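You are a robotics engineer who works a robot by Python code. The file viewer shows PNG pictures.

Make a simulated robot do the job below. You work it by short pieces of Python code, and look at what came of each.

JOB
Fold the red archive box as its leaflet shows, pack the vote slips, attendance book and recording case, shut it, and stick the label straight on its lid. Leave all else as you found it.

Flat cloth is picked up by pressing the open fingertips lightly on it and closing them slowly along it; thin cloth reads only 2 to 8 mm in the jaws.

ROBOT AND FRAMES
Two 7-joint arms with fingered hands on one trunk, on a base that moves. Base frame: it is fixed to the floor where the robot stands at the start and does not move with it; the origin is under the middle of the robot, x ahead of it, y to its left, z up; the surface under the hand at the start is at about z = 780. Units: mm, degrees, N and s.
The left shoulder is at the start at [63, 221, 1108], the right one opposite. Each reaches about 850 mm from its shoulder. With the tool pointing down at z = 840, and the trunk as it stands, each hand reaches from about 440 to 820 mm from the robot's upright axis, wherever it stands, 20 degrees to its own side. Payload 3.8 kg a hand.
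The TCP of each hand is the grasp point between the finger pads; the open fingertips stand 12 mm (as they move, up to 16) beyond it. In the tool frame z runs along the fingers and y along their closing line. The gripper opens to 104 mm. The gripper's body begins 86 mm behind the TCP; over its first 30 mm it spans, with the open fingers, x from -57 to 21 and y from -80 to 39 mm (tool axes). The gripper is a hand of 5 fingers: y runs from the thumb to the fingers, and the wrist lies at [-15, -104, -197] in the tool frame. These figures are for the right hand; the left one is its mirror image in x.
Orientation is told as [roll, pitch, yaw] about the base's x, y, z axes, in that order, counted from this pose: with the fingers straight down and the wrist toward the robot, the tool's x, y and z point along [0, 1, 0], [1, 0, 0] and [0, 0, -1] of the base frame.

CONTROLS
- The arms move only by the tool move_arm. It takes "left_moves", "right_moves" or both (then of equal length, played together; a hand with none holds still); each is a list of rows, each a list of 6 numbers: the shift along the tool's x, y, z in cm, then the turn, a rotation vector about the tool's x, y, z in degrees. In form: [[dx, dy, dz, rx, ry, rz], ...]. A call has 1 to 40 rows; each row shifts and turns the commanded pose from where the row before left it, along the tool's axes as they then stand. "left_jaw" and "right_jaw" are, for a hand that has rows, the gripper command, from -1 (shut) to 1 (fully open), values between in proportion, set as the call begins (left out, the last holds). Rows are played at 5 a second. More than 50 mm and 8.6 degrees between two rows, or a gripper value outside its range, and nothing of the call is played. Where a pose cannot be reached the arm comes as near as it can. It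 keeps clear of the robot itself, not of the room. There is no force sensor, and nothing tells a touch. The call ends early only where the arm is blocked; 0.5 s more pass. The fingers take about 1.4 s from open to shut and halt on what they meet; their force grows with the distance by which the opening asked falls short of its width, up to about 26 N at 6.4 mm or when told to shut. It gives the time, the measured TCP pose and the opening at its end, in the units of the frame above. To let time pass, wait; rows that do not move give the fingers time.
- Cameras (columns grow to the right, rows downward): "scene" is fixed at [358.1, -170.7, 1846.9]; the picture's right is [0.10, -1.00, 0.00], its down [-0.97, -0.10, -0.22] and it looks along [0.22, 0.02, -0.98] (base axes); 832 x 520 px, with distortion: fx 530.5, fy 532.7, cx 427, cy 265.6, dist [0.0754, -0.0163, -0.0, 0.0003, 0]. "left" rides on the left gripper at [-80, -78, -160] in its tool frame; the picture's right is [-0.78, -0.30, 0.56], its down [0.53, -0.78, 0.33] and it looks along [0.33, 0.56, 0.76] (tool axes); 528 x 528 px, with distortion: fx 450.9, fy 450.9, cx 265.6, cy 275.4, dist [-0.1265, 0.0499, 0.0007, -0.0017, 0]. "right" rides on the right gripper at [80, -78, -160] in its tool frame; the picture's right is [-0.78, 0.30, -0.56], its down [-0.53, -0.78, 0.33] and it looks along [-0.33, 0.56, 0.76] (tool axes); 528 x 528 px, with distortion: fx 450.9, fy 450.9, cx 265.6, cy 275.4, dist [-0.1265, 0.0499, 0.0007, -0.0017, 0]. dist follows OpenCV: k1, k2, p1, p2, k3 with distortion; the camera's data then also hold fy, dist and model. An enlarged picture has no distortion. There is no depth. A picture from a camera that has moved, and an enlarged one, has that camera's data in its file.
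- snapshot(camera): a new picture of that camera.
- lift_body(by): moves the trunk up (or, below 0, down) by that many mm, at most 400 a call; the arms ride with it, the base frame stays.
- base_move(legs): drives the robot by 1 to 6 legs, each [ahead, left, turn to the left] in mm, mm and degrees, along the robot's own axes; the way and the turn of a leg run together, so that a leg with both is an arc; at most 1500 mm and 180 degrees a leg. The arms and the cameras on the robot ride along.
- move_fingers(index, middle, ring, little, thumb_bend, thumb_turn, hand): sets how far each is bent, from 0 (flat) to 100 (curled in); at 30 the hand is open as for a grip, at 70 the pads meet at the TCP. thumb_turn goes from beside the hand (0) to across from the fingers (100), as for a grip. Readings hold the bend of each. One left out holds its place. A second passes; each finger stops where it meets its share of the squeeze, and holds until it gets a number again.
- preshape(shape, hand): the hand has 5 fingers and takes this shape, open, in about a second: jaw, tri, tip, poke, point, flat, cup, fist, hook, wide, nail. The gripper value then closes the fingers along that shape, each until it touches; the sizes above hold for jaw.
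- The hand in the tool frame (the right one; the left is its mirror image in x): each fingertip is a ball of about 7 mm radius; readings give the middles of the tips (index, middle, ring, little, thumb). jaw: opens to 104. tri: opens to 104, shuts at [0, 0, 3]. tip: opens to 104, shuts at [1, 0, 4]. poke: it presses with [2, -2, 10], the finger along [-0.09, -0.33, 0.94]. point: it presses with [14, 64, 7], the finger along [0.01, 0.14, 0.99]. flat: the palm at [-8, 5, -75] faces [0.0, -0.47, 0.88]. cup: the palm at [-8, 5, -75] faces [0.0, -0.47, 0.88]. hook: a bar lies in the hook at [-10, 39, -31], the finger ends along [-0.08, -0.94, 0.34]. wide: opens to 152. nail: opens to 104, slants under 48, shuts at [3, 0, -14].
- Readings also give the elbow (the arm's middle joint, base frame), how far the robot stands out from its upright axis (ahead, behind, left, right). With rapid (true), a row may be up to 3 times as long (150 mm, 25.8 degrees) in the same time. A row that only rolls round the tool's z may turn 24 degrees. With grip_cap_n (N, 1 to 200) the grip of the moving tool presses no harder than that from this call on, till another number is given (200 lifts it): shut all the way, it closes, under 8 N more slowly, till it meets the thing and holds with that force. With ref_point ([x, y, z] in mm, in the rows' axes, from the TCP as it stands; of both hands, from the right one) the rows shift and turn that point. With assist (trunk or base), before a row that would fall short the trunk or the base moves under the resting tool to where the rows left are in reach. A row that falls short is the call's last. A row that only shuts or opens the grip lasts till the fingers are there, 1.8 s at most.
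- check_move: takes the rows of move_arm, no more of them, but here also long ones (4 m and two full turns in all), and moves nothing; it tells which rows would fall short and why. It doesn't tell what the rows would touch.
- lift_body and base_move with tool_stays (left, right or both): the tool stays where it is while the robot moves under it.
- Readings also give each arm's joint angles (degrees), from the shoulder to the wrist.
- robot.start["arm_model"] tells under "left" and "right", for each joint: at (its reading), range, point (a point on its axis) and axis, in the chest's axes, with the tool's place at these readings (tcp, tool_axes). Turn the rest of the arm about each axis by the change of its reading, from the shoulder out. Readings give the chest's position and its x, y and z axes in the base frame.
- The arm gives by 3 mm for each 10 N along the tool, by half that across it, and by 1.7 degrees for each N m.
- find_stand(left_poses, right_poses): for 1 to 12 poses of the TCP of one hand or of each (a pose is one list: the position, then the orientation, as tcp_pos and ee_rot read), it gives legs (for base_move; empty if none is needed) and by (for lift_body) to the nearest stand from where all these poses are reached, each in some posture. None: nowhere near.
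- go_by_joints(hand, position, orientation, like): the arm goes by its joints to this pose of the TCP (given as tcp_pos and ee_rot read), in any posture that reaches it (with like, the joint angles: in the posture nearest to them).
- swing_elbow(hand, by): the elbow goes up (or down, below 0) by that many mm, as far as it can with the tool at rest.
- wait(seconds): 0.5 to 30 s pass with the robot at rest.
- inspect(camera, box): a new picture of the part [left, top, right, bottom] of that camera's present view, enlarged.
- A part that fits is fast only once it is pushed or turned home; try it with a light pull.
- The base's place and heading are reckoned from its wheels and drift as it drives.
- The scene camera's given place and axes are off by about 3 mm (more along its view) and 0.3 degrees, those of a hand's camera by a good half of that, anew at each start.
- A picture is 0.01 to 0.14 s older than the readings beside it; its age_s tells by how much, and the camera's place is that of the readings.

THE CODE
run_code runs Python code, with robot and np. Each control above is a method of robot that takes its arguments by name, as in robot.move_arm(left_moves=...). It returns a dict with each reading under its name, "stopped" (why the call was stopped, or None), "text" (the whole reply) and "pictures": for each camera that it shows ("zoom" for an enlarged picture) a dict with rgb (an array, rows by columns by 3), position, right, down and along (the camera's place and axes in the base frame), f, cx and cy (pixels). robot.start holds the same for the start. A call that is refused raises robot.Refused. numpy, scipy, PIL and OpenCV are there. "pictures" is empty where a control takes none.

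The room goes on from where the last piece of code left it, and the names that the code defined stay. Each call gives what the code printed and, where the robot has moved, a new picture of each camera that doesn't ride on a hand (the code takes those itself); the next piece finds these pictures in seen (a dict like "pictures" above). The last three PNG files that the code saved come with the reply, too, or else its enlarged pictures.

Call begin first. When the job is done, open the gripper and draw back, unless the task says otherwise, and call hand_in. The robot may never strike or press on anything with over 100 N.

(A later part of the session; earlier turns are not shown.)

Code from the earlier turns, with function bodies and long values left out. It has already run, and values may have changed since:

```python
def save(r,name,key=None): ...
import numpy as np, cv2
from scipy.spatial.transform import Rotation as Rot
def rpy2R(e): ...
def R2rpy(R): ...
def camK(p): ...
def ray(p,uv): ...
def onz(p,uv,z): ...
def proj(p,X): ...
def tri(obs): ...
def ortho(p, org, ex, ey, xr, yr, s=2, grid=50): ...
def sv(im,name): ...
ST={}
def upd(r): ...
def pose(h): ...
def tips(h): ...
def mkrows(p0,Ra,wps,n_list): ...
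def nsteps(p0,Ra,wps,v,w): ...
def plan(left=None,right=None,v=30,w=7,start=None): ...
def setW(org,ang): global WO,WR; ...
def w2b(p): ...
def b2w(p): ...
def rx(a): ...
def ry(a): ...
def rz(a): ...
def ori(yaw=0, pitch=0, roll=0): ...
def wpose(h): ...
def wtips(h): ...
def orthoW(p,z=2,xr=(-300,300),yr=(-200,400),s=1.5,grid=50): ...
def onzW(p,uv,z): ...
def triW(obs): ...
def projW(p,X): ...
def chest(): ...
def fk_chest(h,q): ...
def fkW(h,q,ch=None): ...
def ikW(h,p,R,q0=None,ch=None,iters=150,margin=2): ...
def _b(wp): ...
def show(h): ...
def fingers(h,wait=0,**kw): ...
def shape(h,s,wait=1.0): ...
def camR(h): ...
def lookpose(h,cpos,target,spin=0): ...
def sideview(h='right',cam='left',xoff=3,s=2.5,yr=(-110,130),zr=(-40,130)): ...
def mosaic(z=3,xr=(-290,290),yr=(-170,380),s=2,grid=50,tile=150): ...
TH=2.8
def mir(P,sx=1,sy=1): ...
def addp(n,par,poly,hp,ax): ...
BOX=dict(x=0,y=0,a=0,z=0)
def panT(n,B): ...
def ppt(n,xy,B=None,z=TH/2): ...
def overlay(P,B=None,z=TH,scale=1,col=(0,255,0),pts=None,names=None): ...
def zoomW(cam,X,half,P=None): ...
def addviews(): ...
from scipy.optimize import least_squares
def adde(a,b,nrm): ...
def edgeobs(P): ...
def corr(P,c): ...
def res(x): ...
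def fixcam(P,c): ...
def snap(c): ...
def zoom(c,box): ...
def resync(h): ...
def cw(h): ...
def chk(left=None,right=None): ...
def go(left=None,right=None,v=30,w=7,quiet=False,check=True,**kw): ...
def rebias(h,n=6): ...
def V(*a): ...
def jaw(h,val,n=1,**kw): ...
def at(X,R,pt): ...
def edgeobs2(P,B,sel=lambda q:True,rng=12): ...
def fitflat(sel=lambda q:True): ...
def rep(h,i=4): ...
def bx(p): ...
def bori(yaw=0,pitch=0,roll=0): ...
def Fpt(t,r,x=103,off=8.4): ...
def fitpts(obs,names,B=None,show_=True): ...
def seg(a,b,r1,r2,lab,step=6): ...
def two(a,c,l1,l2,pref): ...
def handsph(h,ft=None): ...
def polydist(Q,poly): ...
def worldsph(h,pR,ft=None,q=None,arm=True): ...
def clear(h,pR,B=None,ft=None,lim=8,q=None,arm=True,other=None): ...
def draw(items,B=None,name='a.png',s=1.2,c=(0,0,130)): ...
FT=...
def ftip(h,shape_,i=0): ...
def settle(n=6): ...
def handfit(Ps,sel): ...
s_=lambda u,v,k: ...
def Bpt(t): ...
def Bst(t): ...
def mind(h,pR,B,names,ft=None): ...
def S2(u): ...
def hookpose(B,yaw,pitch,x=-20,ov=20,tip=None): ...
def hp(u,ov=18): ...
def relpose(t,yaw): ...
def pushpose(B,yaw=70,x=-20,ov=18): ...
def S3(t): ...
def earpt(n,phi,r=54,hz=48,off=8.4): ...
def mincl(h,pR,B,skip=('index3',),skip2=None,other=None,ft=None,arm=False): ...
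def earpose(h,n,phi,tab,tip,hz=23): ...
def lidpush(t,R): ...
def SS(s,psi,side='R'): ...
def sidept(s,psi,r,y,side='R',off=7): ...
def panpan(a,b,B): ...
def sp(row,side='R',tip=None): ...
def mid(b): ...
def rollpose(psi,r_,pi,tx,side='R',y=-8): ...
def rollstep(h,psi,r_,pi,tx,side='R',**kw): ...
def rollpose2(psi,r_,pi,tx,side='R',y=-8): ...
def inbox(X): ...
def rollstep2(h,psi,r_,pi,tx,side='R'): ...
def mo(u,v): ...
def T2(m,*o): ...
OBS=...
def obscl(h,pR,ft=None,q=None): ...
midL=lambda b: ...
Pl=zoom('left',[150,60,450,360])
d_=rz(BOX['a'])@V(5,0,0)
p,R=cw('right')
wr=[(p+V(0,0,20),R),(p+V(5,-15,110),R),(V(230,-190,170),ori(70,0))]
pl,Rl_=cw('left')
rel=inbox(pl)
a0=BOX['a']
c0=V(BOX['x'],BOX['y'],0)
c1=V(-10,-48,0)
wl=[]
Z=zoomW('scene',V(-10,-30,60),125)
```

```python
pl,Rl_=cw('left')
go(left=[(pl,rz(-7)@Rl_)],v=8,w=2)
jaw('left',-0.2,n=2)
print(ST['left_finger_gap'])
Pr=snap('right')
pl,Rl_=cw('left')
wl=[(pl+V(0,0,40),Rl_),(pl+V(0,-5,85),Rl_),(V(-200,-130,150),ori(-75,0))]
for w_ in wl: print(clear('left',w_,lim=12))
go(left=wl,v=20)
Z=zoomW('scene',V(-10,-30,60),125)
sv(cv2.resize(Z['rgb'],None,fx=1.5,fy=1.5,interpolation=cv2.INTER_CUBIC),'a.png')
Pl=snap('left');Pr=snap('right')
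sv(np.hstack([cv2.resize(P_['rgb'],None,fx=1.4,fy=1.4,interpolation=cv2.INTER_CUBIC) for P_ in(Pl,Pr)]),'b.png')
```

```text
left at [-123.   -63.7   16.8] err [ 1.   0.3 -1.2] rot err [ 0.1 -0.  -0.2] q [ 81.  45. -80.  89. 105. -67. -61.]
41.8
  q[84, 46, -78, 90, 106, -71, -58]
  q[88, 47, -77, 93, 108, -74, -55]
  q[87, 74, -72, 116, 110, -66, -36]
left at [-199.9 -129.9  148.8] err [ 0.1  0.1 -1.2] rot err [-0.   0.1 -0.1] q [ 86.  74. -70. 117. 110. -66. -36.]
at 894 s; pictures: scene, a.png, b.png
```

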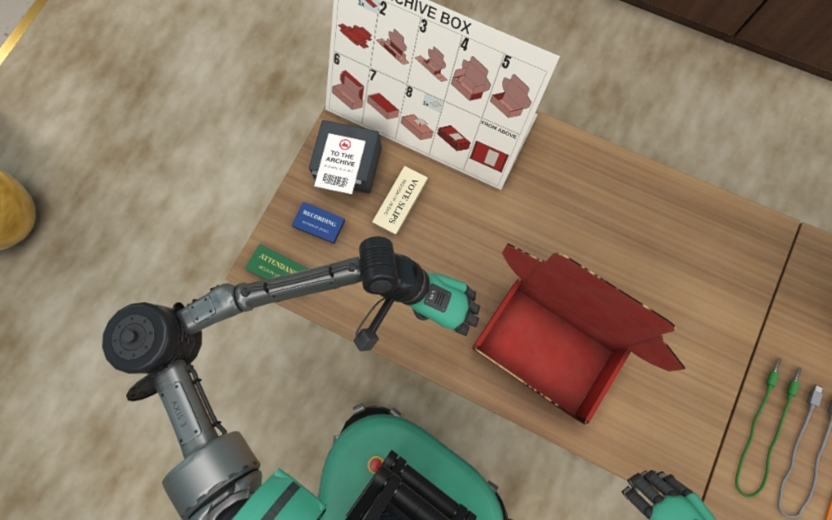

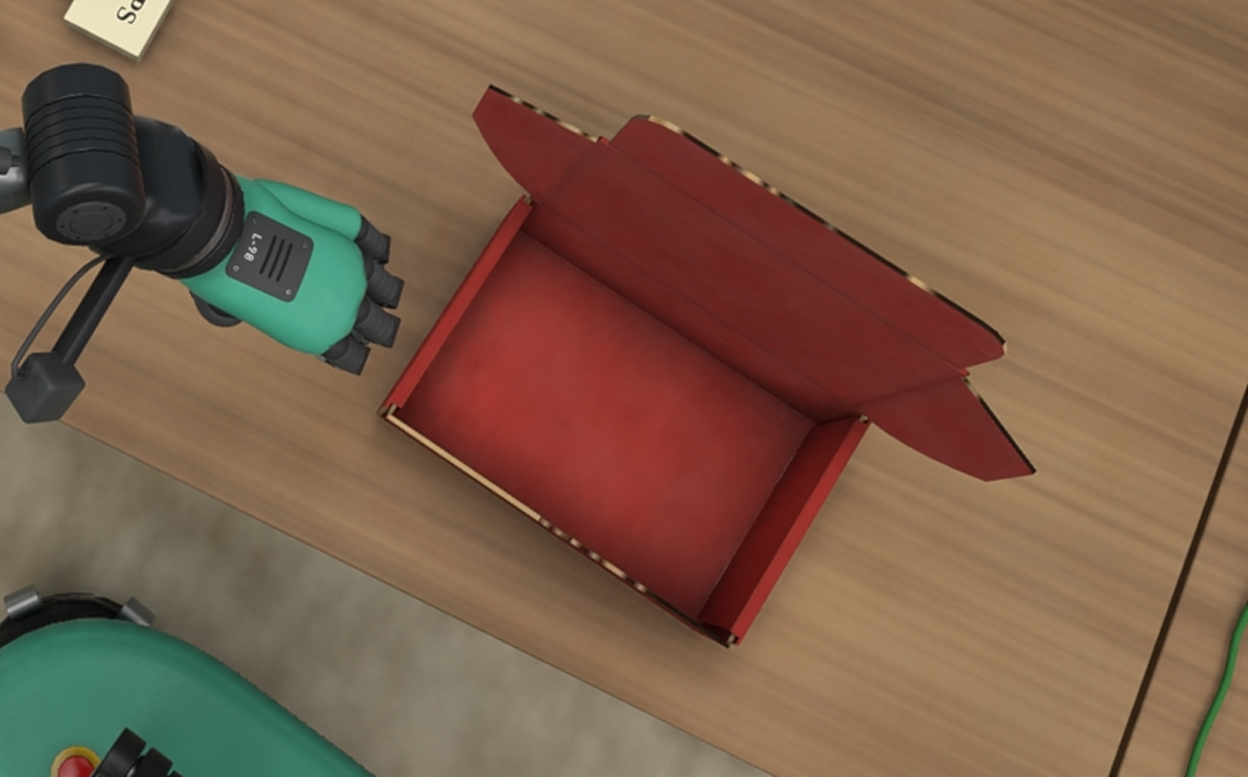

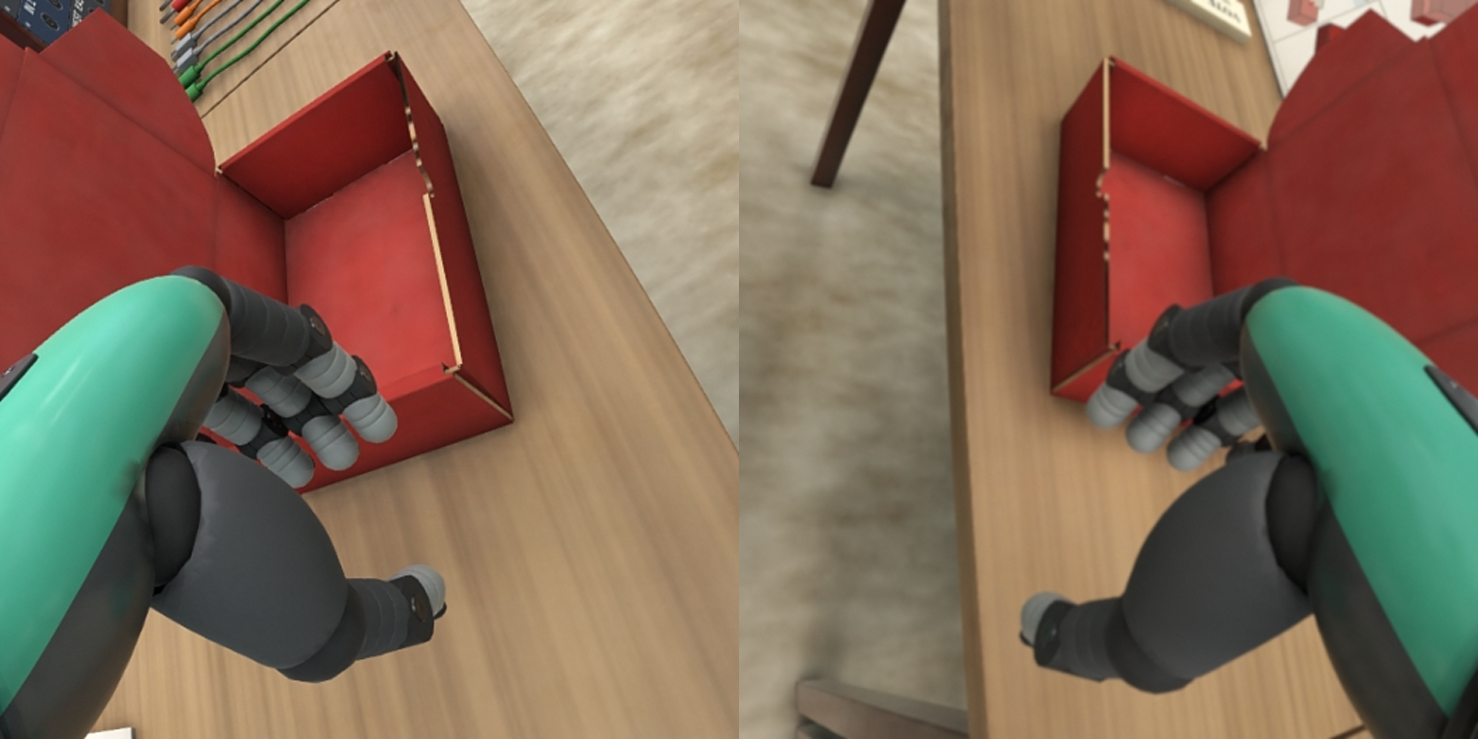

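```python
obs=[(Z,s_(388,415,1.5),'F',(-116.3,-148.3),TH/2),(Z,s_(729,645,1.5),'F',(116.3,-148.3),TH/2),(Z,s_(490,86,1.5),'DL',(-172,267),TH/2),(Z,s_(1035,472,1.5),'DR',(172,267),TH/2),(Z,s_(865,418,1.5),'B',(116.3,148.3),TH/2),(Z,s_(528,197,1.5),'B',(-116.3,148.3),TH/2),(Z,s_(378,411,1.5),'SL',(-119.3,-77),0),(Pl,s_(514,422,1.4),'SL',(-119.3,-77),0),(Pl,s_(459,366,1.4),'F',(-116.3,-148.3),TH/2),(Pl,s_(394,53,1.4),'F',(116.3,-148.3),TH/2),(Pr,s_(1050-739,391,1.4),'SR',(119.3,-77),0),(Pr,s_(1106-739,59,1.4),'F',(-116.3,-148.3),TH/2)]
o=fitpts(obs,['x','y','a','B','F','DR','DL'],BOX); BOX.update(o)
Zl=zoomW('left',ppt('IR',(270,0)),60,Pl); Zr=zoomW('right',ppt('IL',(-270,0)),55,Pr)
sv(np.vstack([np.hstack([Zl['rgb'],Zr['rgb']]),np.hstack([overlay(Zl,names=['IR']),overlay(Zr,names=['IL'])])]),'a.png')
sv(overlay(Z,scale=1.5),'b.png')
```

```text
{'x': -9.1, 'y': -45.7, 'a': 1.5, 'B': 89.8, 'F': 85.7, 'DR': 7.3, 'DL': -7.4} res mm [-0.2 -0.   0.1  0.7 -0.3 -0.2  1.4  1.   0.1 -0.8  0.8  0.8 -1.8  1.4  0.3  0.8  0.3 -0.   0.6 -0.1  2.2  1.5  3.2 -3.4]
at 894 s; pictures: a.png, b.png
```

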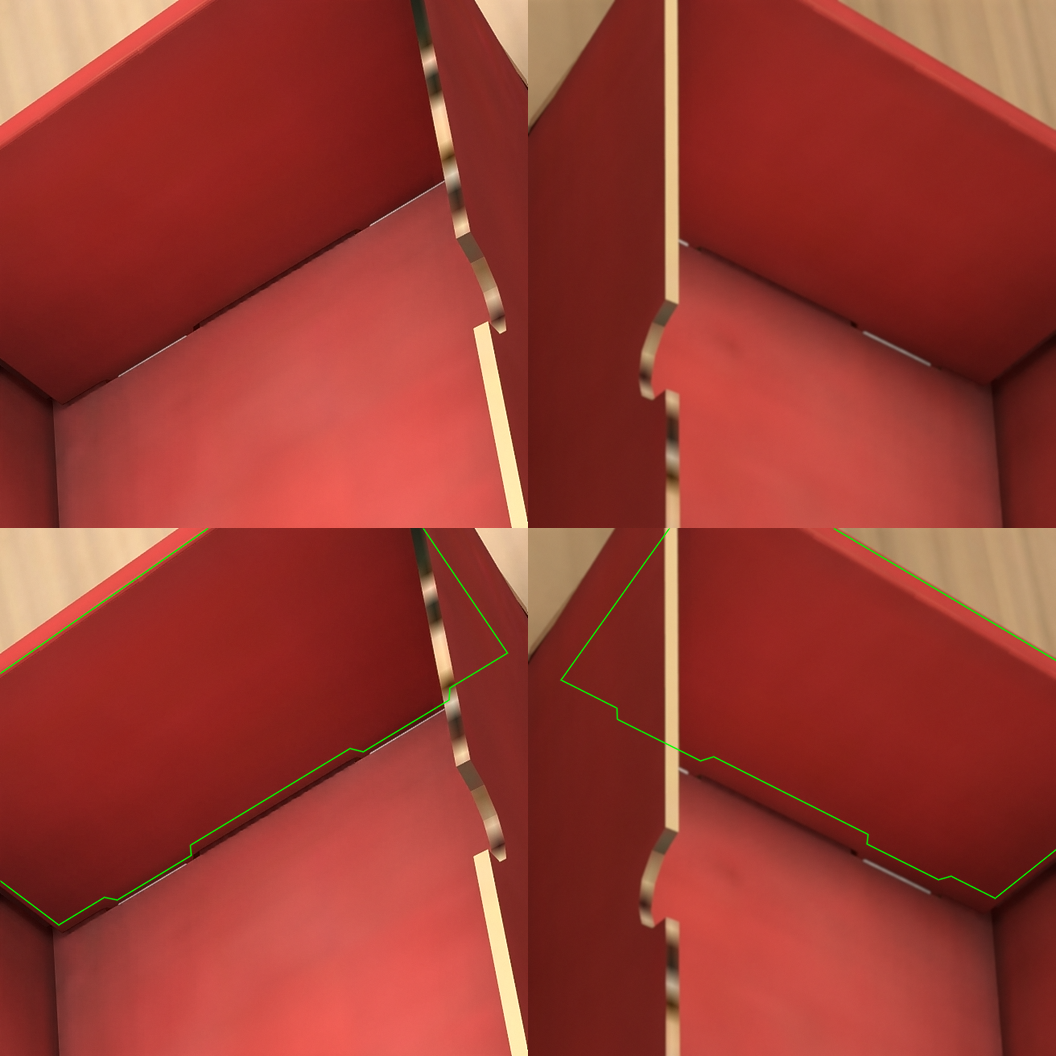

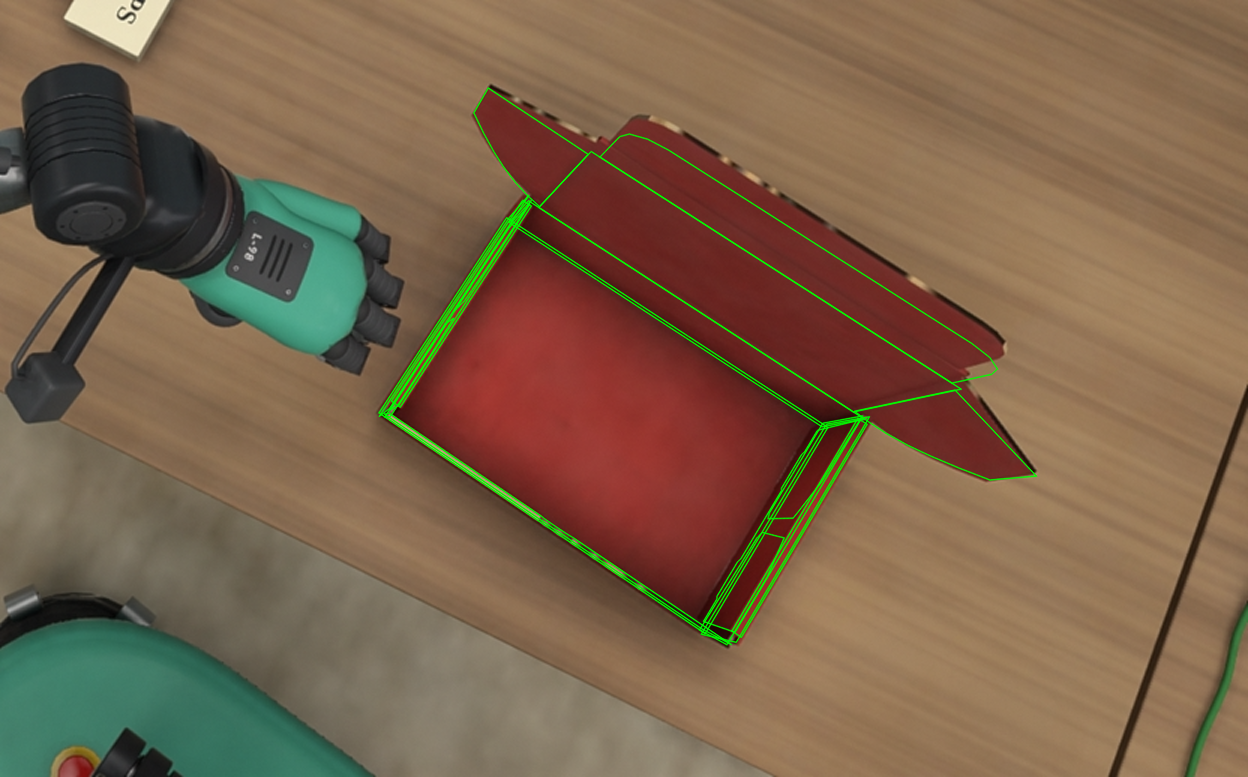

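```python
BOX.update(B=87.8,DR=12,DL=0,lid=-0.5)
homeL=cw('left'); homeR=cw('right')
pr=(bx((20,-25,105)),bori(78,0)); pl=(bx((-20,-25,105)),bori(-78,0))
print(clear('right',pr,lim=20,other=worldsph('left',homeL)),'|',clear('left',pl,lim=20,other=worldsph('right',homeR)))
go(right=pr,v=30); Pr=snap('right'); Zr=zoomW('right',ppt('IL',(-270,0)),75,Pr); Zr2=zoomW('right',ppt('IL',(-270,40)),44,Pr)
go(right=homeR,v=35,quiet=True)
go(left=pl,v=30); Pl=snap('left'); Zl=zoomW('left',ppt('IR',(270,0)),75,Pl); Zl2=zoomW('left',ppt('IR',(270,40)),44,Pl)
go(left=homeL,v=35,quiet=True)
sv(np.vstack([np.hstack([Zl['rgb'][:,::-1],Zr['rgb']]),np.hstack([Zl2['rgb'][:,::-1],Zr2['rgb']])]),'a.png')
sv(np.hstack([overlay(Pl,scale=1.4,z=0),overlay(Pr,scale=1.4,z=0)]),'b.png')
```

```text
q[85, 39, -75, 99, 94, -63, -25] |   q[87, 40, -78, 100, 93, -60, -21]
right at [  8.8 -71.1 103.9] err [-2.8 -0.9 -1.1] rot err [ 0.1 -0.1  0.2] q [ 88.  40. -78.  99.  95. -61. -25.]
left at [-28.  -74.2 106.6] err [ 0.5 -3.   1.6] rot err [-0.1  0.3 -0.1] q [ 88.  41. -78. 101.  93. -60. -20.]
at 902 s; pictures: scene, a.png, b.png
```

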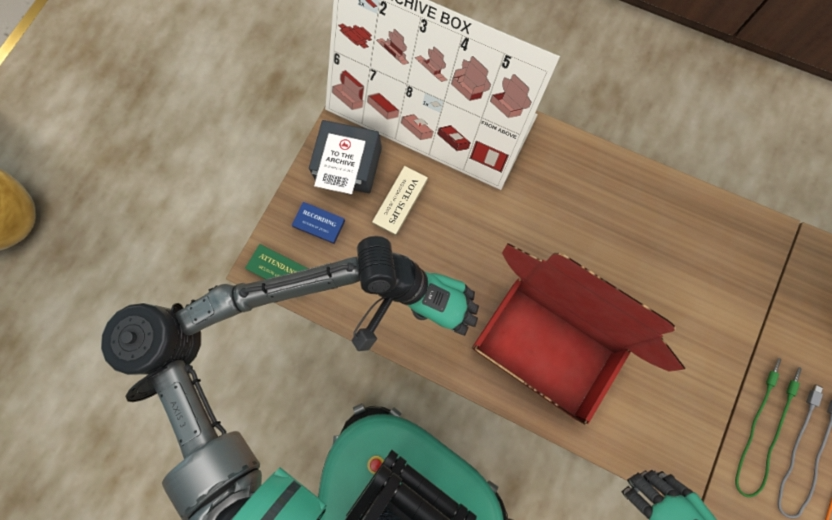

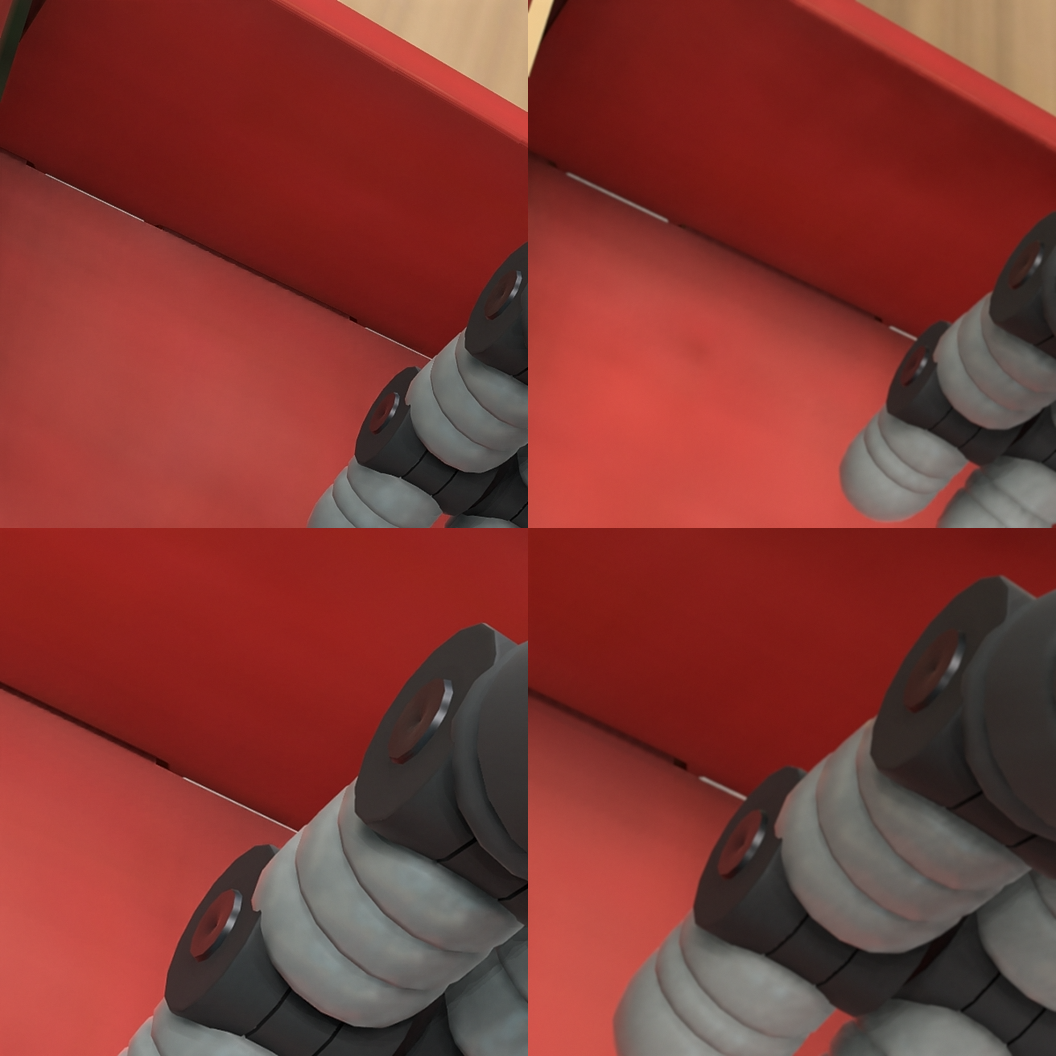

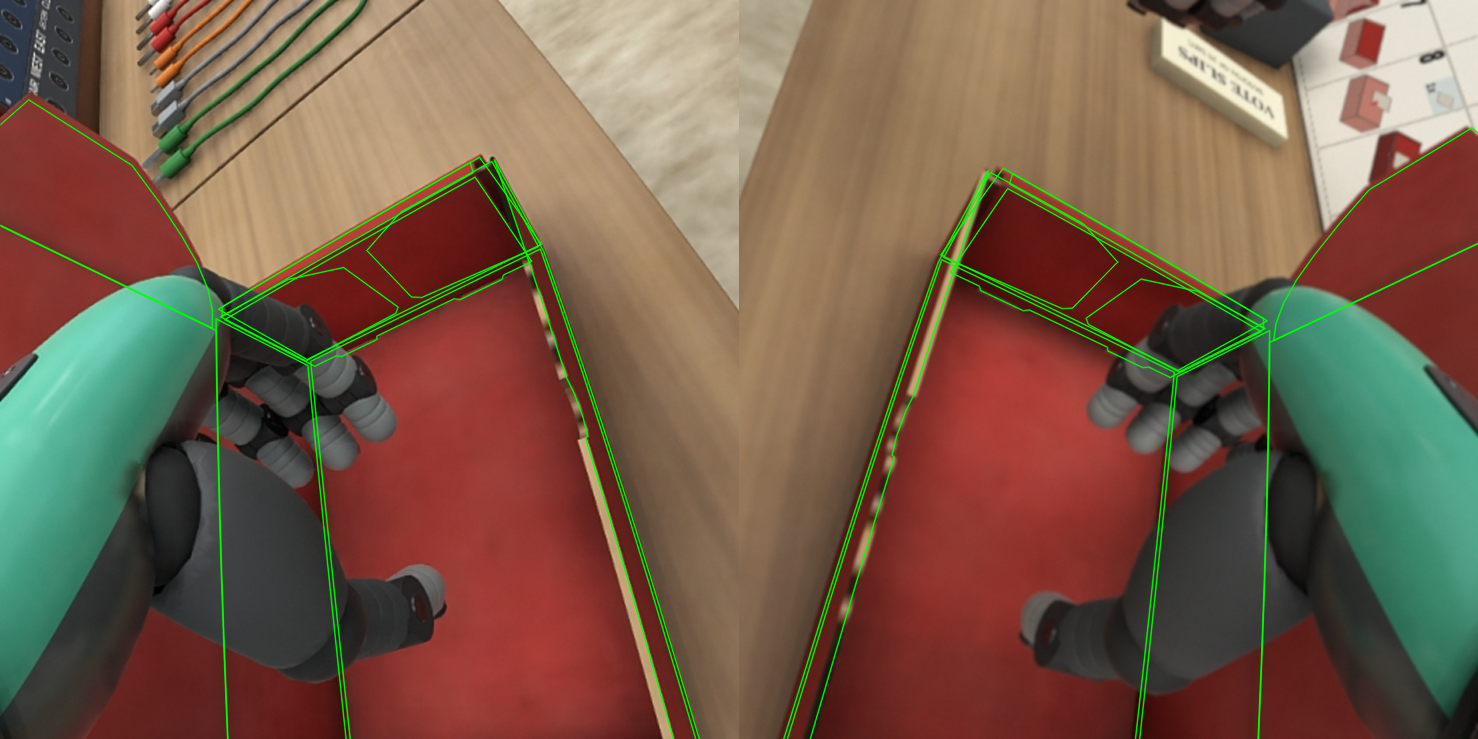

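```python
print(OBS)
pv=(V(-380,-270,170),ori(-5,-5))
print(chk(pv),obscl('left',pv),clear('left',pv))
go(left=pv,v=35)
Zi=zoomW('scene',V(-500,-70,20),105)
Pl=snap('left')
sv(cv2.resize(Zi['rgb'],None,fx=1.8,fy=1.8,interpolation=cv2.INTER_CUBIC),'a.png')
sv(cv2.resize(Pl['rgb'],None,fx=2,fy=2,interpolation=cv2.INTER_CUBIC),'b.png')
```

```text
{'vote': (array([[-456,  102],
       [-402,  110],
       [-383,  -28],
       [-438,  -37]]), 20), 'rec': (array([[-582,  -84],
       [-490,  -63],
       [-475, -117],
       [-568, -139]]), 20), 'att': (array([[-597, -208],
       [-476, -190],
       [-466, -247],
       [-588, -264]]), 22), 'disp': (array([[-640,   70],
       [-525,  115],
       [-478,   10],
       [-490,  -26],
       [-561,  -56],
       [-595,  -35]]), 76), 'leaf': (array([[-680,  110],
       [-262,  180],
       [-285,  330],
       [-705,  260]]), 260)}
left hand would fall short: row 8, 9 (row 8: joint 4 at its end (1 is at the shoulder); short by 9.0 mm and 3.0 degrees; the last pose is in reach with the trunk moved by -100.0 mm; with assist the robot looks for a place from which the rows are in reach) {}   q[78, 131, -63, 142, 104, -54, 9] SHORT 10 mm 3 deg
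Traceback (most recent call last):
  File "code119", line 4, in <module>
    go(left=pv,v=35)
    ~~^^^^^^^^^^^^^^
  File "code17", line 36, in go
    if 'every row' not in t: raise RuntimeError('not run: '+t)
                             ^^^^^^^^^^^^^^^^^^^^^^^^^^^^^^^^^
RuntimeError: not run: left hand would fall short: row 8, 9 (row 8: joint 4 at its end (1 is at the shoulder); short by 9.0 mm and 3.0 degrees; the last pose is in reach with the trunk moved by -100.0 mm; with assist the robot looks for a place from which the rows are in reach)
at 902 s; pictures: scene
```

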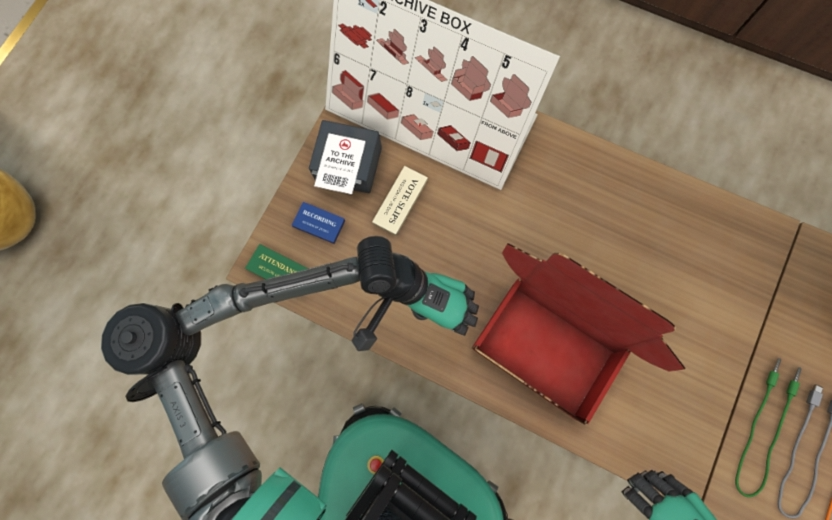

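```python
for pv in [(V(-330,-190,120),ori(20,-8)),(V(-340,-180,110),ori(30,0))]:
    print(chk(pv),obscl('left',pv),clear('left',pv))
pv=(V(-340,-180,110),ori(30,0))
go(left=pv,v=35)
Zi=zoomW('scene',V(-500,-70,20),105)
Pl=snap('left')
sv(cv2.resize(Zi['rgb'],None,fx=1.8,fy=1.8,interpolation=cv2.INTER_CUBIC),'a.png')
sv(cv2.resize(Pl['rgb'],None,fx=2,fy=2,interpolation=cv2.INTER_CUBIC),'b.png')
```

```text
every row is in reach {}   q[82, 98, -72, 142, 65, -76, 68]
left hand would fall short: row 12 (row 12: joint 4 at its end (1 is at the shoulder); short by 6.0 mm and 4.0 degrees; the last pose is in reach with the trunk moved by 50.0 mm; with assist the robot looks for a place from which the rows are in reach) {}   q[78, 95, -72, 142, 53, -80, 81] SHORT 8 mm 2 deg
Traceback (most recent call last):
  File "code120", line 4, in <module>
    go(left=pv,v=35)
    ~~^^^^^^^^^^^^^^
  File "code17", line 36, in go
    if 'every row' not in t: raise RuntimeError('not run: '+t)
                             ^^^^^^^^^^^^^^^^^^^^^^^^^^^^^^^^^
RuntimeError: not run: left hand would fall short: row 12 (row 12: joint 4 at its end (1 is at the shoulder); short by 6.0 mm and 4.0 degrees; the last pose is in reach with the trunk moved by 50.0 mm; with assist the robot looks for a place from which the rows are in reach)
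at 902 s; pictures: scene
```

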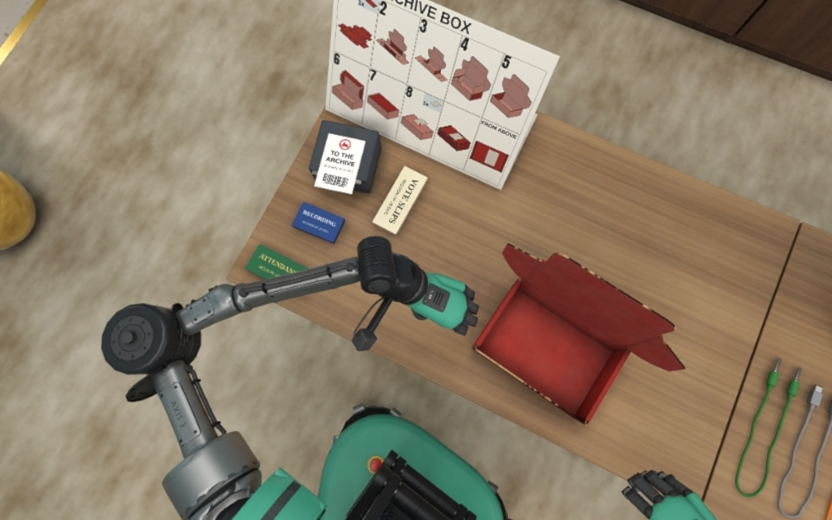

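```python
pv=(V(-335,-175,115),ori(20,-8))
go(left=pv,v=35)
Zi=zoomW('scene',V(-500,-70,20),105)
Pl=snap('left')
sv(cv2.resize(Zi['rgb'],None,fx=1.8,fy=1.8,interpolation=cv2.INTER_CUBIC),'a.png')
sv(cv2.resize(Pl['rgb'],None,fx=2,fy=2,interpolation=cv2.INTER_CUBIC),'b.png')
```

```text
left at [-335.  -174.1  114.7] err [ 0.   0.9 -0.3] rot err [0.3 0.  0.1] q [ 80.  97. -68. 139.  65. -76.  66.]
at 905 s; pictures: scene, a.png, b.png
```

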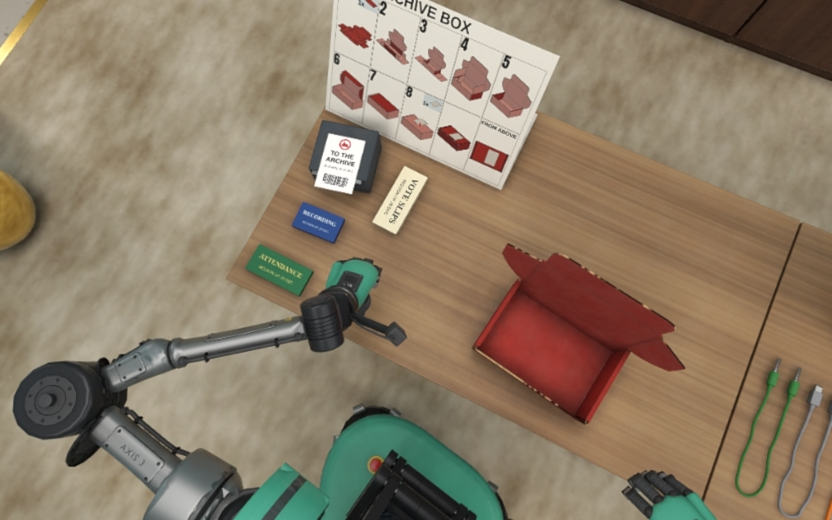

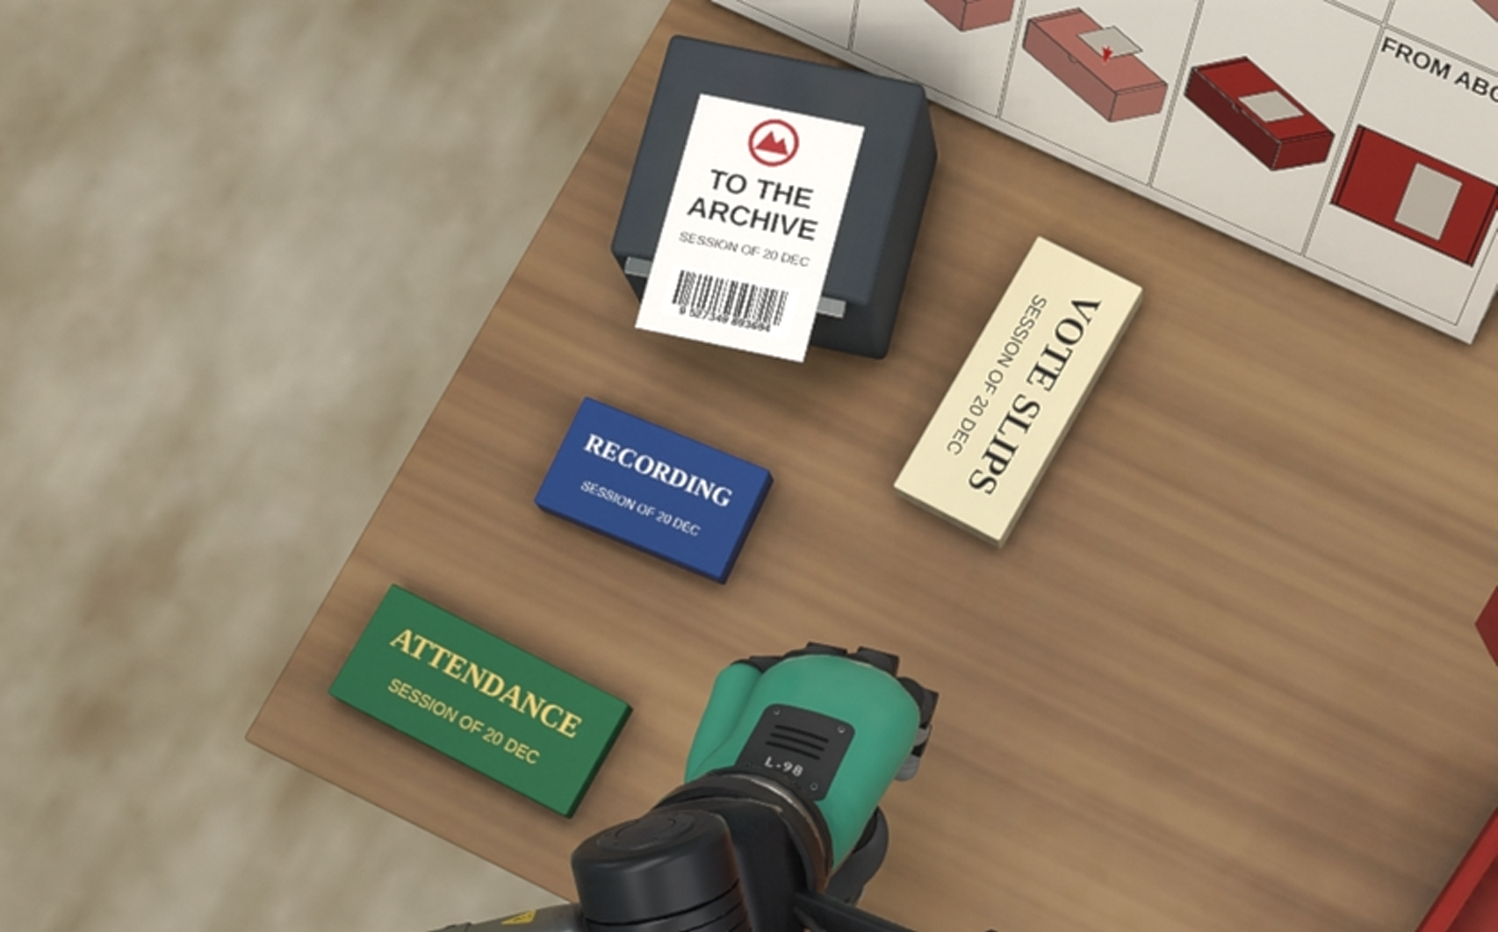

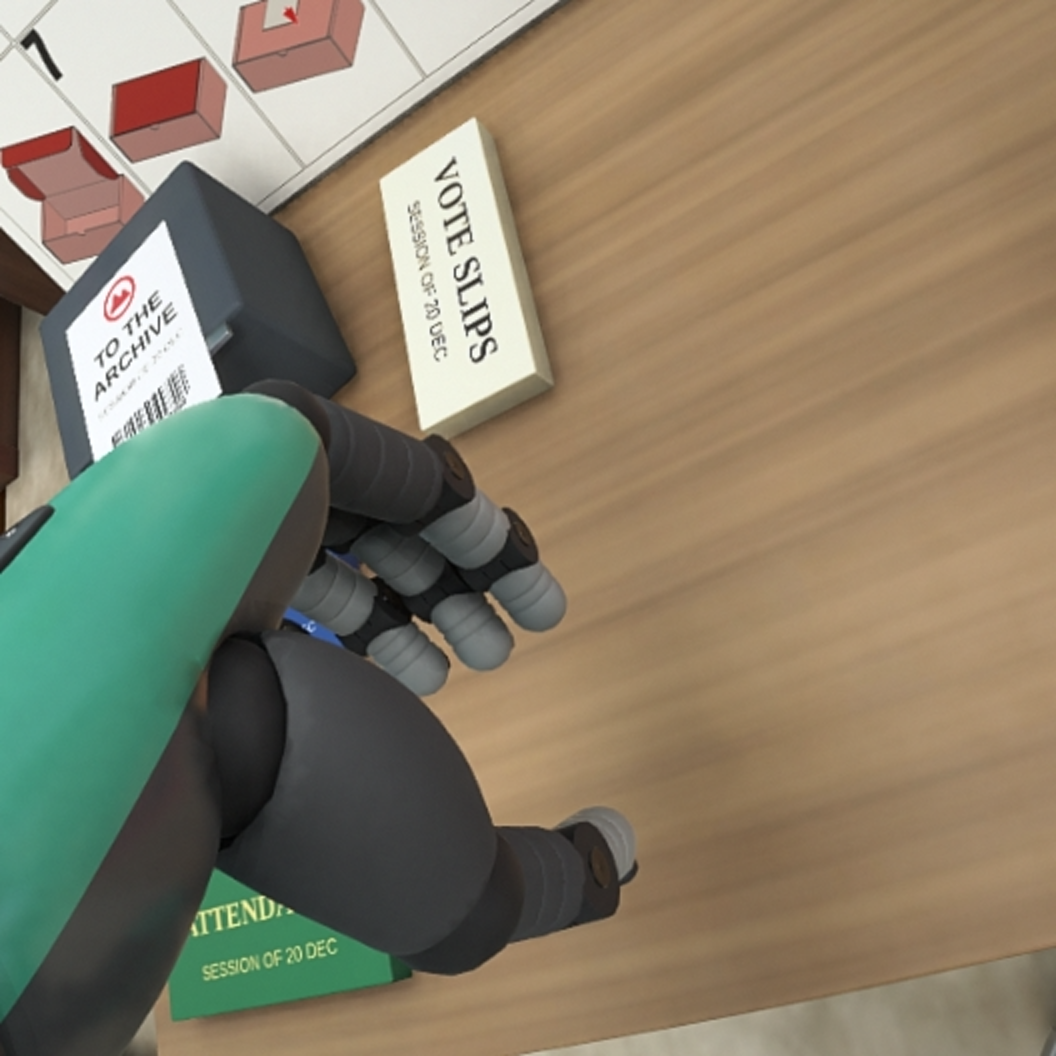

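```python
def cub(c,sx,sy,top):
    x,y,a,L,Wd,H=c; return V(x,y,H*top)+rz(a)@V(sx*L/2,sy*Wd/2,0)
def fitcub(obs,c0):
    def f(c): return np.concatenate([(projW(P,cub(c,*k))[0]-np.array(uv))/P['f']*np.linalg.norm(b2w(P['position'])-cub(c,*k)) for P,uv,k in obs])
    s=least_squares(f,c0); print(np.round(s.x,1),'res',s.fun); return s.x
# slips: local x along long axis (pointing away), y to the left
obs=[(Zi,s_(1038,236,1.8),(1,1,1)),(Zi,s_(1142,287,1.8),(1,-1,1)),(Zi,s_(999,541,1.8),(-1,-1,1)),(Zi,s_(894,485,1.8),(-1,1,1)),
     (Pl,s_(380,179,2),(1,1,1)),(Pl,s_(474,118,2),(1,-1,1)),(Pl,s_(536,375,2),(-1,-1,1)),(Pl,s_(422,431,2),(-1,1,1)),(Pl,s_(553,386,2),(-1,-1,0))]
IT={}; IT['vote']=fitcub(obs,[-420,36,97,140,55,18])
Pl1=Pl
pv=(V(-530,-235,115),ori(10,-10))
print(chk(pv),obscl('left',pv),clear('left',pv))
go(left=pv,v=35)
Pl=snap('left'); sv(cv2.resize(Pl['rgb'],None,fx=2,fy=2,interpolation=cv2.INTER_CUBIC),'b.png')
```

```text
[-422.8   38.    97.5  140.8   55.4   13. ] res [ 0.1 -0.3 -0.2  0.1 -0.9  0.3 -1.   0.9  0.4  0.4  0.3 -0.3 -0.2 -1.2  0.3 -0.4 -0.3 -0.6]
every row is in reach {}   q[80, 122, -76, 119, 93, -54, 10]
left at [-528.9 -234.8  116.3] err [1.1 0.2 1.3] rot err [-0.1 -0.1 -0.3] q [ 81. 122. -76. 119.  93. -55.  10.]
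at 907 s; pictures: scene, b.png
```

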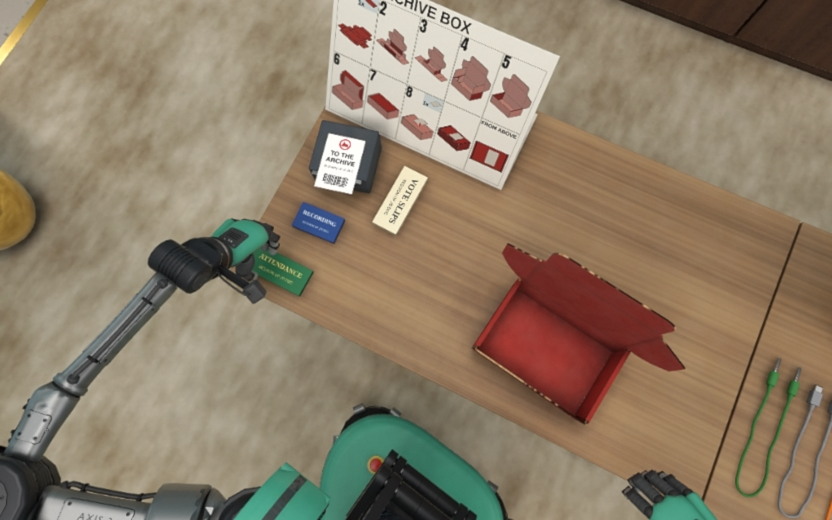

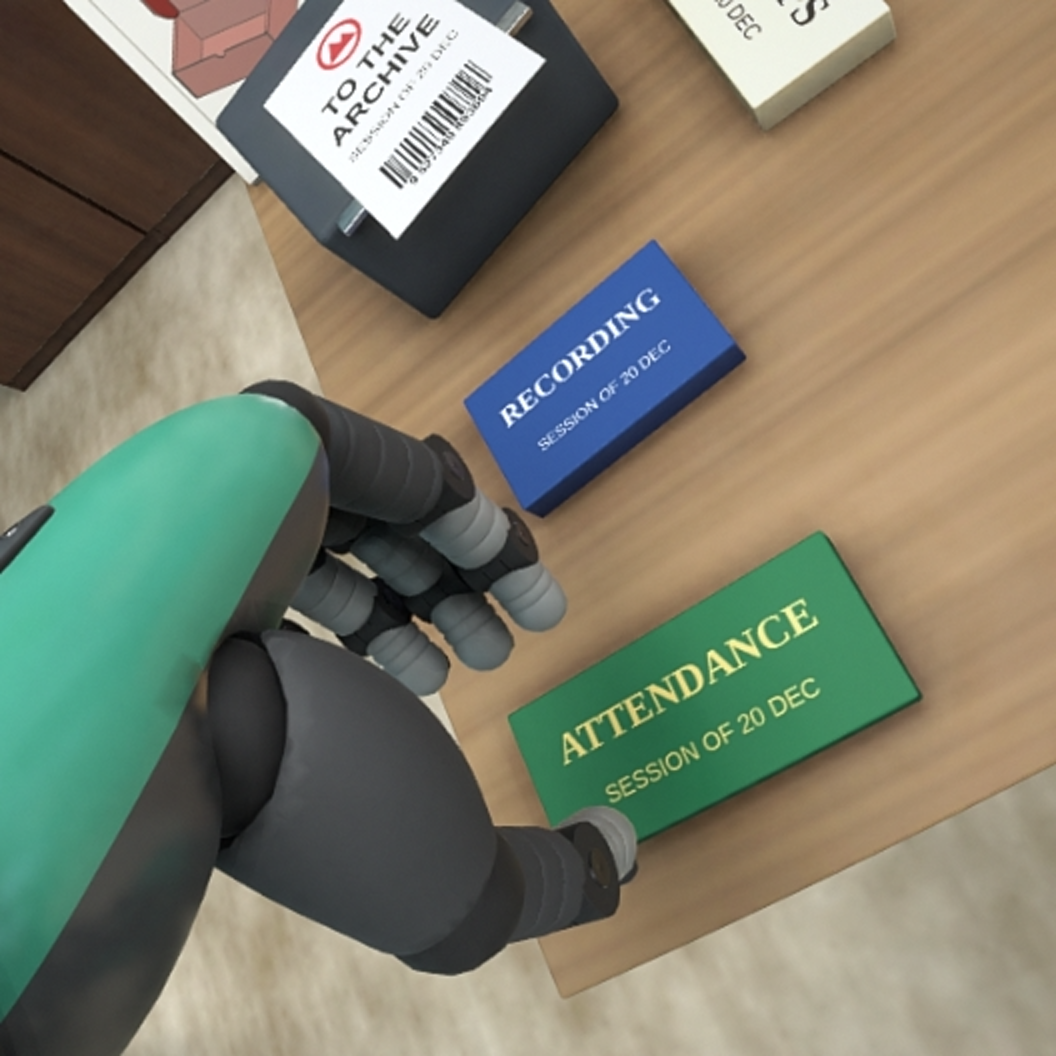

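```python
obs=[(Zi,s_(586,397,1.8),(-1,1,1)),(Zi,s_(768,470,1.8),(1,1,1)),(Zi,s_(718,577,1.8),(1,-1,1)),(Zi,s_(534,502,1.8),(-1,-1,1)),(Zi,s_(725,584,1.8),(1,-1,0)),
     (Pl,s_(464,402,2),(-1,1,1)),(Pl,s_(653,239,2),(1,1,1)),(Pl,s_(737,343,2),(1,-1,1)),(Pl,s_(525,509,2),(-1,-1,1)),(Pl,s_(746,357,2),(1,-1,0)),(Pl,s_(542,517,2),(-1,-1,0))]
IT['rec']=fitcub(obs,[-529,-101,13,94,55,15])
obs=[(Zi,s_(393,584,1.8),(-1,1,1)),(Zi,s_(628,703,1.8),(1,1,1)),(Zi,s_(563,815,1.8),(1,-1,1)),(Zi,s_(329,692,1.8),(-1,-1,1)),(Zi,s_(571,819,1.8),(1,-1,0)),(Zi,s_(634,709,1.8),(1,1,0)),
     (Pl,s_(508,717,2),(-1,1,1)),(Pl,s_(821,531,2),(1,1,1)),(Pl,s_(920,696,2),(1,-1,1)),(Pl1,s_(172,1021,2),(-1,-1,1)),(Pl1,s_(392,981,2),(1,-1,1)),(Pl1,s_(412,976,2),(1,-1,0))]
IT['att']=fitcub(obs,[-532,-227,8,122,57,15])
LB={'BL':triW([(Zi,s_(635,328,1.8)),(Pl,s_(397,239,2))]),'BR':triW([(Zi,s_(803,362,1.8)),(Pl,s_(545,60,2)),(Pl1,s_(222,396,2))]),'TL':triW([(Zi,s_(701,94,1.8)),(Pl,s_(264,107,2)),(Pl1,s_(65,334,2))]),'TR':triW([(Zi,s_(865,126,1.8)),(Pl1,s_(164,221,2))])}
print(LB)
print('bar L',triW([(Zi,s_(627,257,1.8)),(Pl,s_(337,223,2))]),triW([(Zi,s_(625,274,1.8)),(Pl,s_(346,235,2))]),'bar R',triW([(Zi,s_(846,301,1.8)),(Pl,s_(520,1,2))]),triW([(Zi,s_(843,318,1.8)),(Pl,s_(531,12,2))]))
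print('disp base', onzW(Pl,s_(434,318,2),0),onzW(Pl,s_(620,102,2),0),onzW(Zi,s_(884,359,1.8),0),onzW(Zi,s_(938,157,1.8),0))
print('disp top',triW([(Zi,s_(675,36,1.8)),(Pl,s_(217,124,2)),(Pl1,s_(42,325,2))]),triW([(Zi,s_(612,252,1.8)),(Pl,s_(322,245,2))]))
```

```text
[-531.6 -100.    13.3   94.3   55.8   11.2] res [-0.5  0.3  0.7  0.6  0.6  0.9 -0.3  0.9 -0.7  0.6  0.  -0.7 -0.5  0.  -1.1 -0.2  0.1 -0.1 -0.8 -0.7 -0.7 -0.5]
[-533.3 -225.6    8.6  123.4   57.8   13. ] res [-0.7  0.7 -0.8  1.1 -0.3  1.4 -1.5  1.7 -0.9  1.7 -0.8  1.1 -0.9 -1.8 -1.2 -1.5 -1.2 -0.6  0.8 -1.6 -0.  -1.1  0.9 -1.4]
{'BL': (array([-561.2,  -54.3,   73.2]), [0.08, 0.08]), 'BR': (array([-491.3,  -25.1,   74.4]), [1.31, 0.31, 1.55]), 'TL': (array([-606.4,   49.3,   75. ]), [1.54, 0.64, 1.53]), 'TR': (array([-536.7,   80.9,   74.7]), [0.78, 0.78])}
bar L (array([-584.8,  -29.8,   72.4]), [0.34, 0.34]) (array([-581.8,  -36.6,   71.4]), [0.48, 0.48]) bar R (array([-492.9,   10.4,   71.7]), [0.67, 0.67]) (array([-490.3,    3.7,   70.3]), [0.02, 0.02])
disp base [-593.5  -31.2    0. ] [-484.9   15.3    0. ] [-485.5   15.4    0. ] [-526.3  112.7    0. ]
disp top (array([-635.2,   66.7,   71.7]), [1.0, 0.9, 0.89]) (array([-594.1,  -31.4,   69.3]), [0.7, 0.7])
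at 907 s; pictures: none, as the robot has not moved
```

```python
LAB=np.array([LB[k][0] for k in('BL','BR','TR','TL')])
DISP=np.array([(-594,-31.4),(-485,15.3),(-526.3,112.7),(-635.2,66.7)])
def ftgap(g):
    t=(104-g)/104; return np.array(FT['jaw'],float)+(np.array(FT['shut'],float)-np.array(FT['jaw'],float))*t
def labcl(h,pR,ft=None):
    X,r,lab,_=worldsph(h,pR,ft); o={}
    d=np.hypot(polydist(X[:,:2],LAB[:,:2]),X[:,2]-74)-r; o['label']=(round(d.min()),str(lab[d.argmin()]))
    d=np.hypot(polydist(X[:,:2],DISP),np.maximum(X[:,2]-73,0))-r; o['disp']=(round(d.min()),str(lab[d.argmin()]))
    d=np.hypot(polydist(X[:,:2],OBS['leaf'][0].astype(float)),np.maximum(X[:,2]-260,0))-r; o['leaf']=(round(d.min()),str(lab[d.argmin()]))
    return o
def grip(n,off=0,pitch=1.5,z=12,flip=0):
    x,y,a,L,Wd,H=IT[n]; a=a-flip
    return (V(x,y,z)+rz(a)@V(off,0,0),ori(a,pitch))
for off in (0,10,20):
    for pi in (1.5,6,10):
        pR=grip('rec',off,pi); print('rec',off,pi,labcl('left',pR,ftgap(68)),labcl('left',pR,ftgap(54))['label'])
pR=grip('att',5); print('att',labcl('left',pR,ftgap(75)),clear('left',pR,ft=ftgap(75)))
pR=grip('vote',5,flip=180); print('vote',labcl('left',pR,ftgap(75)),clear('left',pR,ft=ftgap(75)))
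for y in (0,5,10,15,20):
    print(y,clear('left',(bx((5,y,15)),bori(0,1.5)),ft=ftgap(66),lim=14))
```

```text
rec 0 1.5 {'label': (-2, 'middle1'), 'disp': (19, 'middle1'), 'leaf': (165, 'middle1')} (0, 'middle1')
rec 0 6 {'label': (0, 'middle1'), 'disp': (22, 'middle1'), 'leaf': (168, 'middle1')} (2, 'middle1')
rec 0 10 {'label': (1, 'middle1'), 'disp': (25, 'middle1'), 'leaf': (171, 'middle1')} (4, 'middle1')
rec 10 1.5 {'label': (0, 'middle1'), 'disp': (21, 'middle1'), 'leaf': (164, 'middle1')} (2, 'middle1')
rec 10 6 {'label': (1, 'middle1'), 'disp': (24, 'middle1'), 'leaf': (167, 'middle1')} (4, 'middle1')
rec 10 10 {'label': (2, 'middle1'), 'disp': (27, 'middle1'), 'leaf': (170, 'middle1')} (5, 'middle1')
rec 20 1.5 {'label': (1, 'middle1'), 'disp': (22, 'middle1'), 'leaf': (163, 'middle1')} (3, 'middle1')
rec 20 6 {'label': (2, 'middle1'), 'disp': (25, 'middle1'), 'leaf': (167, 'middle1')} (5, 'middle1')
rec 20 10 {'label': (3, 'middle1'), 'disp': (29, 'middle1'), 'leaf': (170, 'middle1')} (6, 'middle1')
att {'label': (106, 'middle1'), 'disp': (134, 'middle1'), 'leaf': (286, 'middle1')} table/middle3:2 table/thumb3:2 table/index3:3 table/ring3:6  q[79, 120, -97, 120, 74, -24, 18]
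vote {'label': (30, 'thumb1'), 'disp': (2, 'thumb2'), 'leaf': (54, 'wrist')} table/middle3:2 table/thumb3:2 table/index3:3 table/ring3:6  q[89, 32, -80, 7, 122, -92, -111] SHORT 5 mm 1 deg
0 base/middle3:2 base/thumb3:2 base/index3:3 table/middle3:5 table/thumb3:5 base/ring3:6 table/index3:6 B/middle1:9 B/middle2:9  q[76, 26, -82, 104, 30, -85, 79]
5 base/middle3:2 base/thumb3:2 base/index3:3 B/middle1:4 B/middle2:4 table/middle3:5 table/thumb3:5 base/ring3:6 table/index3:6  q[76, 25, -81, 103, 30, -84, 78]
10 B/middle1:-1 B/middle2:-1 base/middle3:2 base/thumb3:2 base/index3:3 table/middle3:5 table/thumb3:5 B/ring1:6 B/ring2:6  q[76, 25, -81, 102, 30, -84, 78]
15 B/middle1:-6 B/middle2:-6 B/ring1:1 B/ring2:1 base/middle3:2 base/thumb3:2 base/index3:3 lid/middle1:4 B/middle3:5  q[76, 25, -81, 101, 30, -83, 77]
20 B/middle1:-8 B/middle2:-8 B/ring1:-4 B/ring2:-4 B/middle3:0 lid/middle1:0 base/middle3:2 base/thumb3:2 B/ring3:3  q[76, 24, -81, 100, 30, -82, 77]
at 907 s; pictures: none, as the robot has not moved
```

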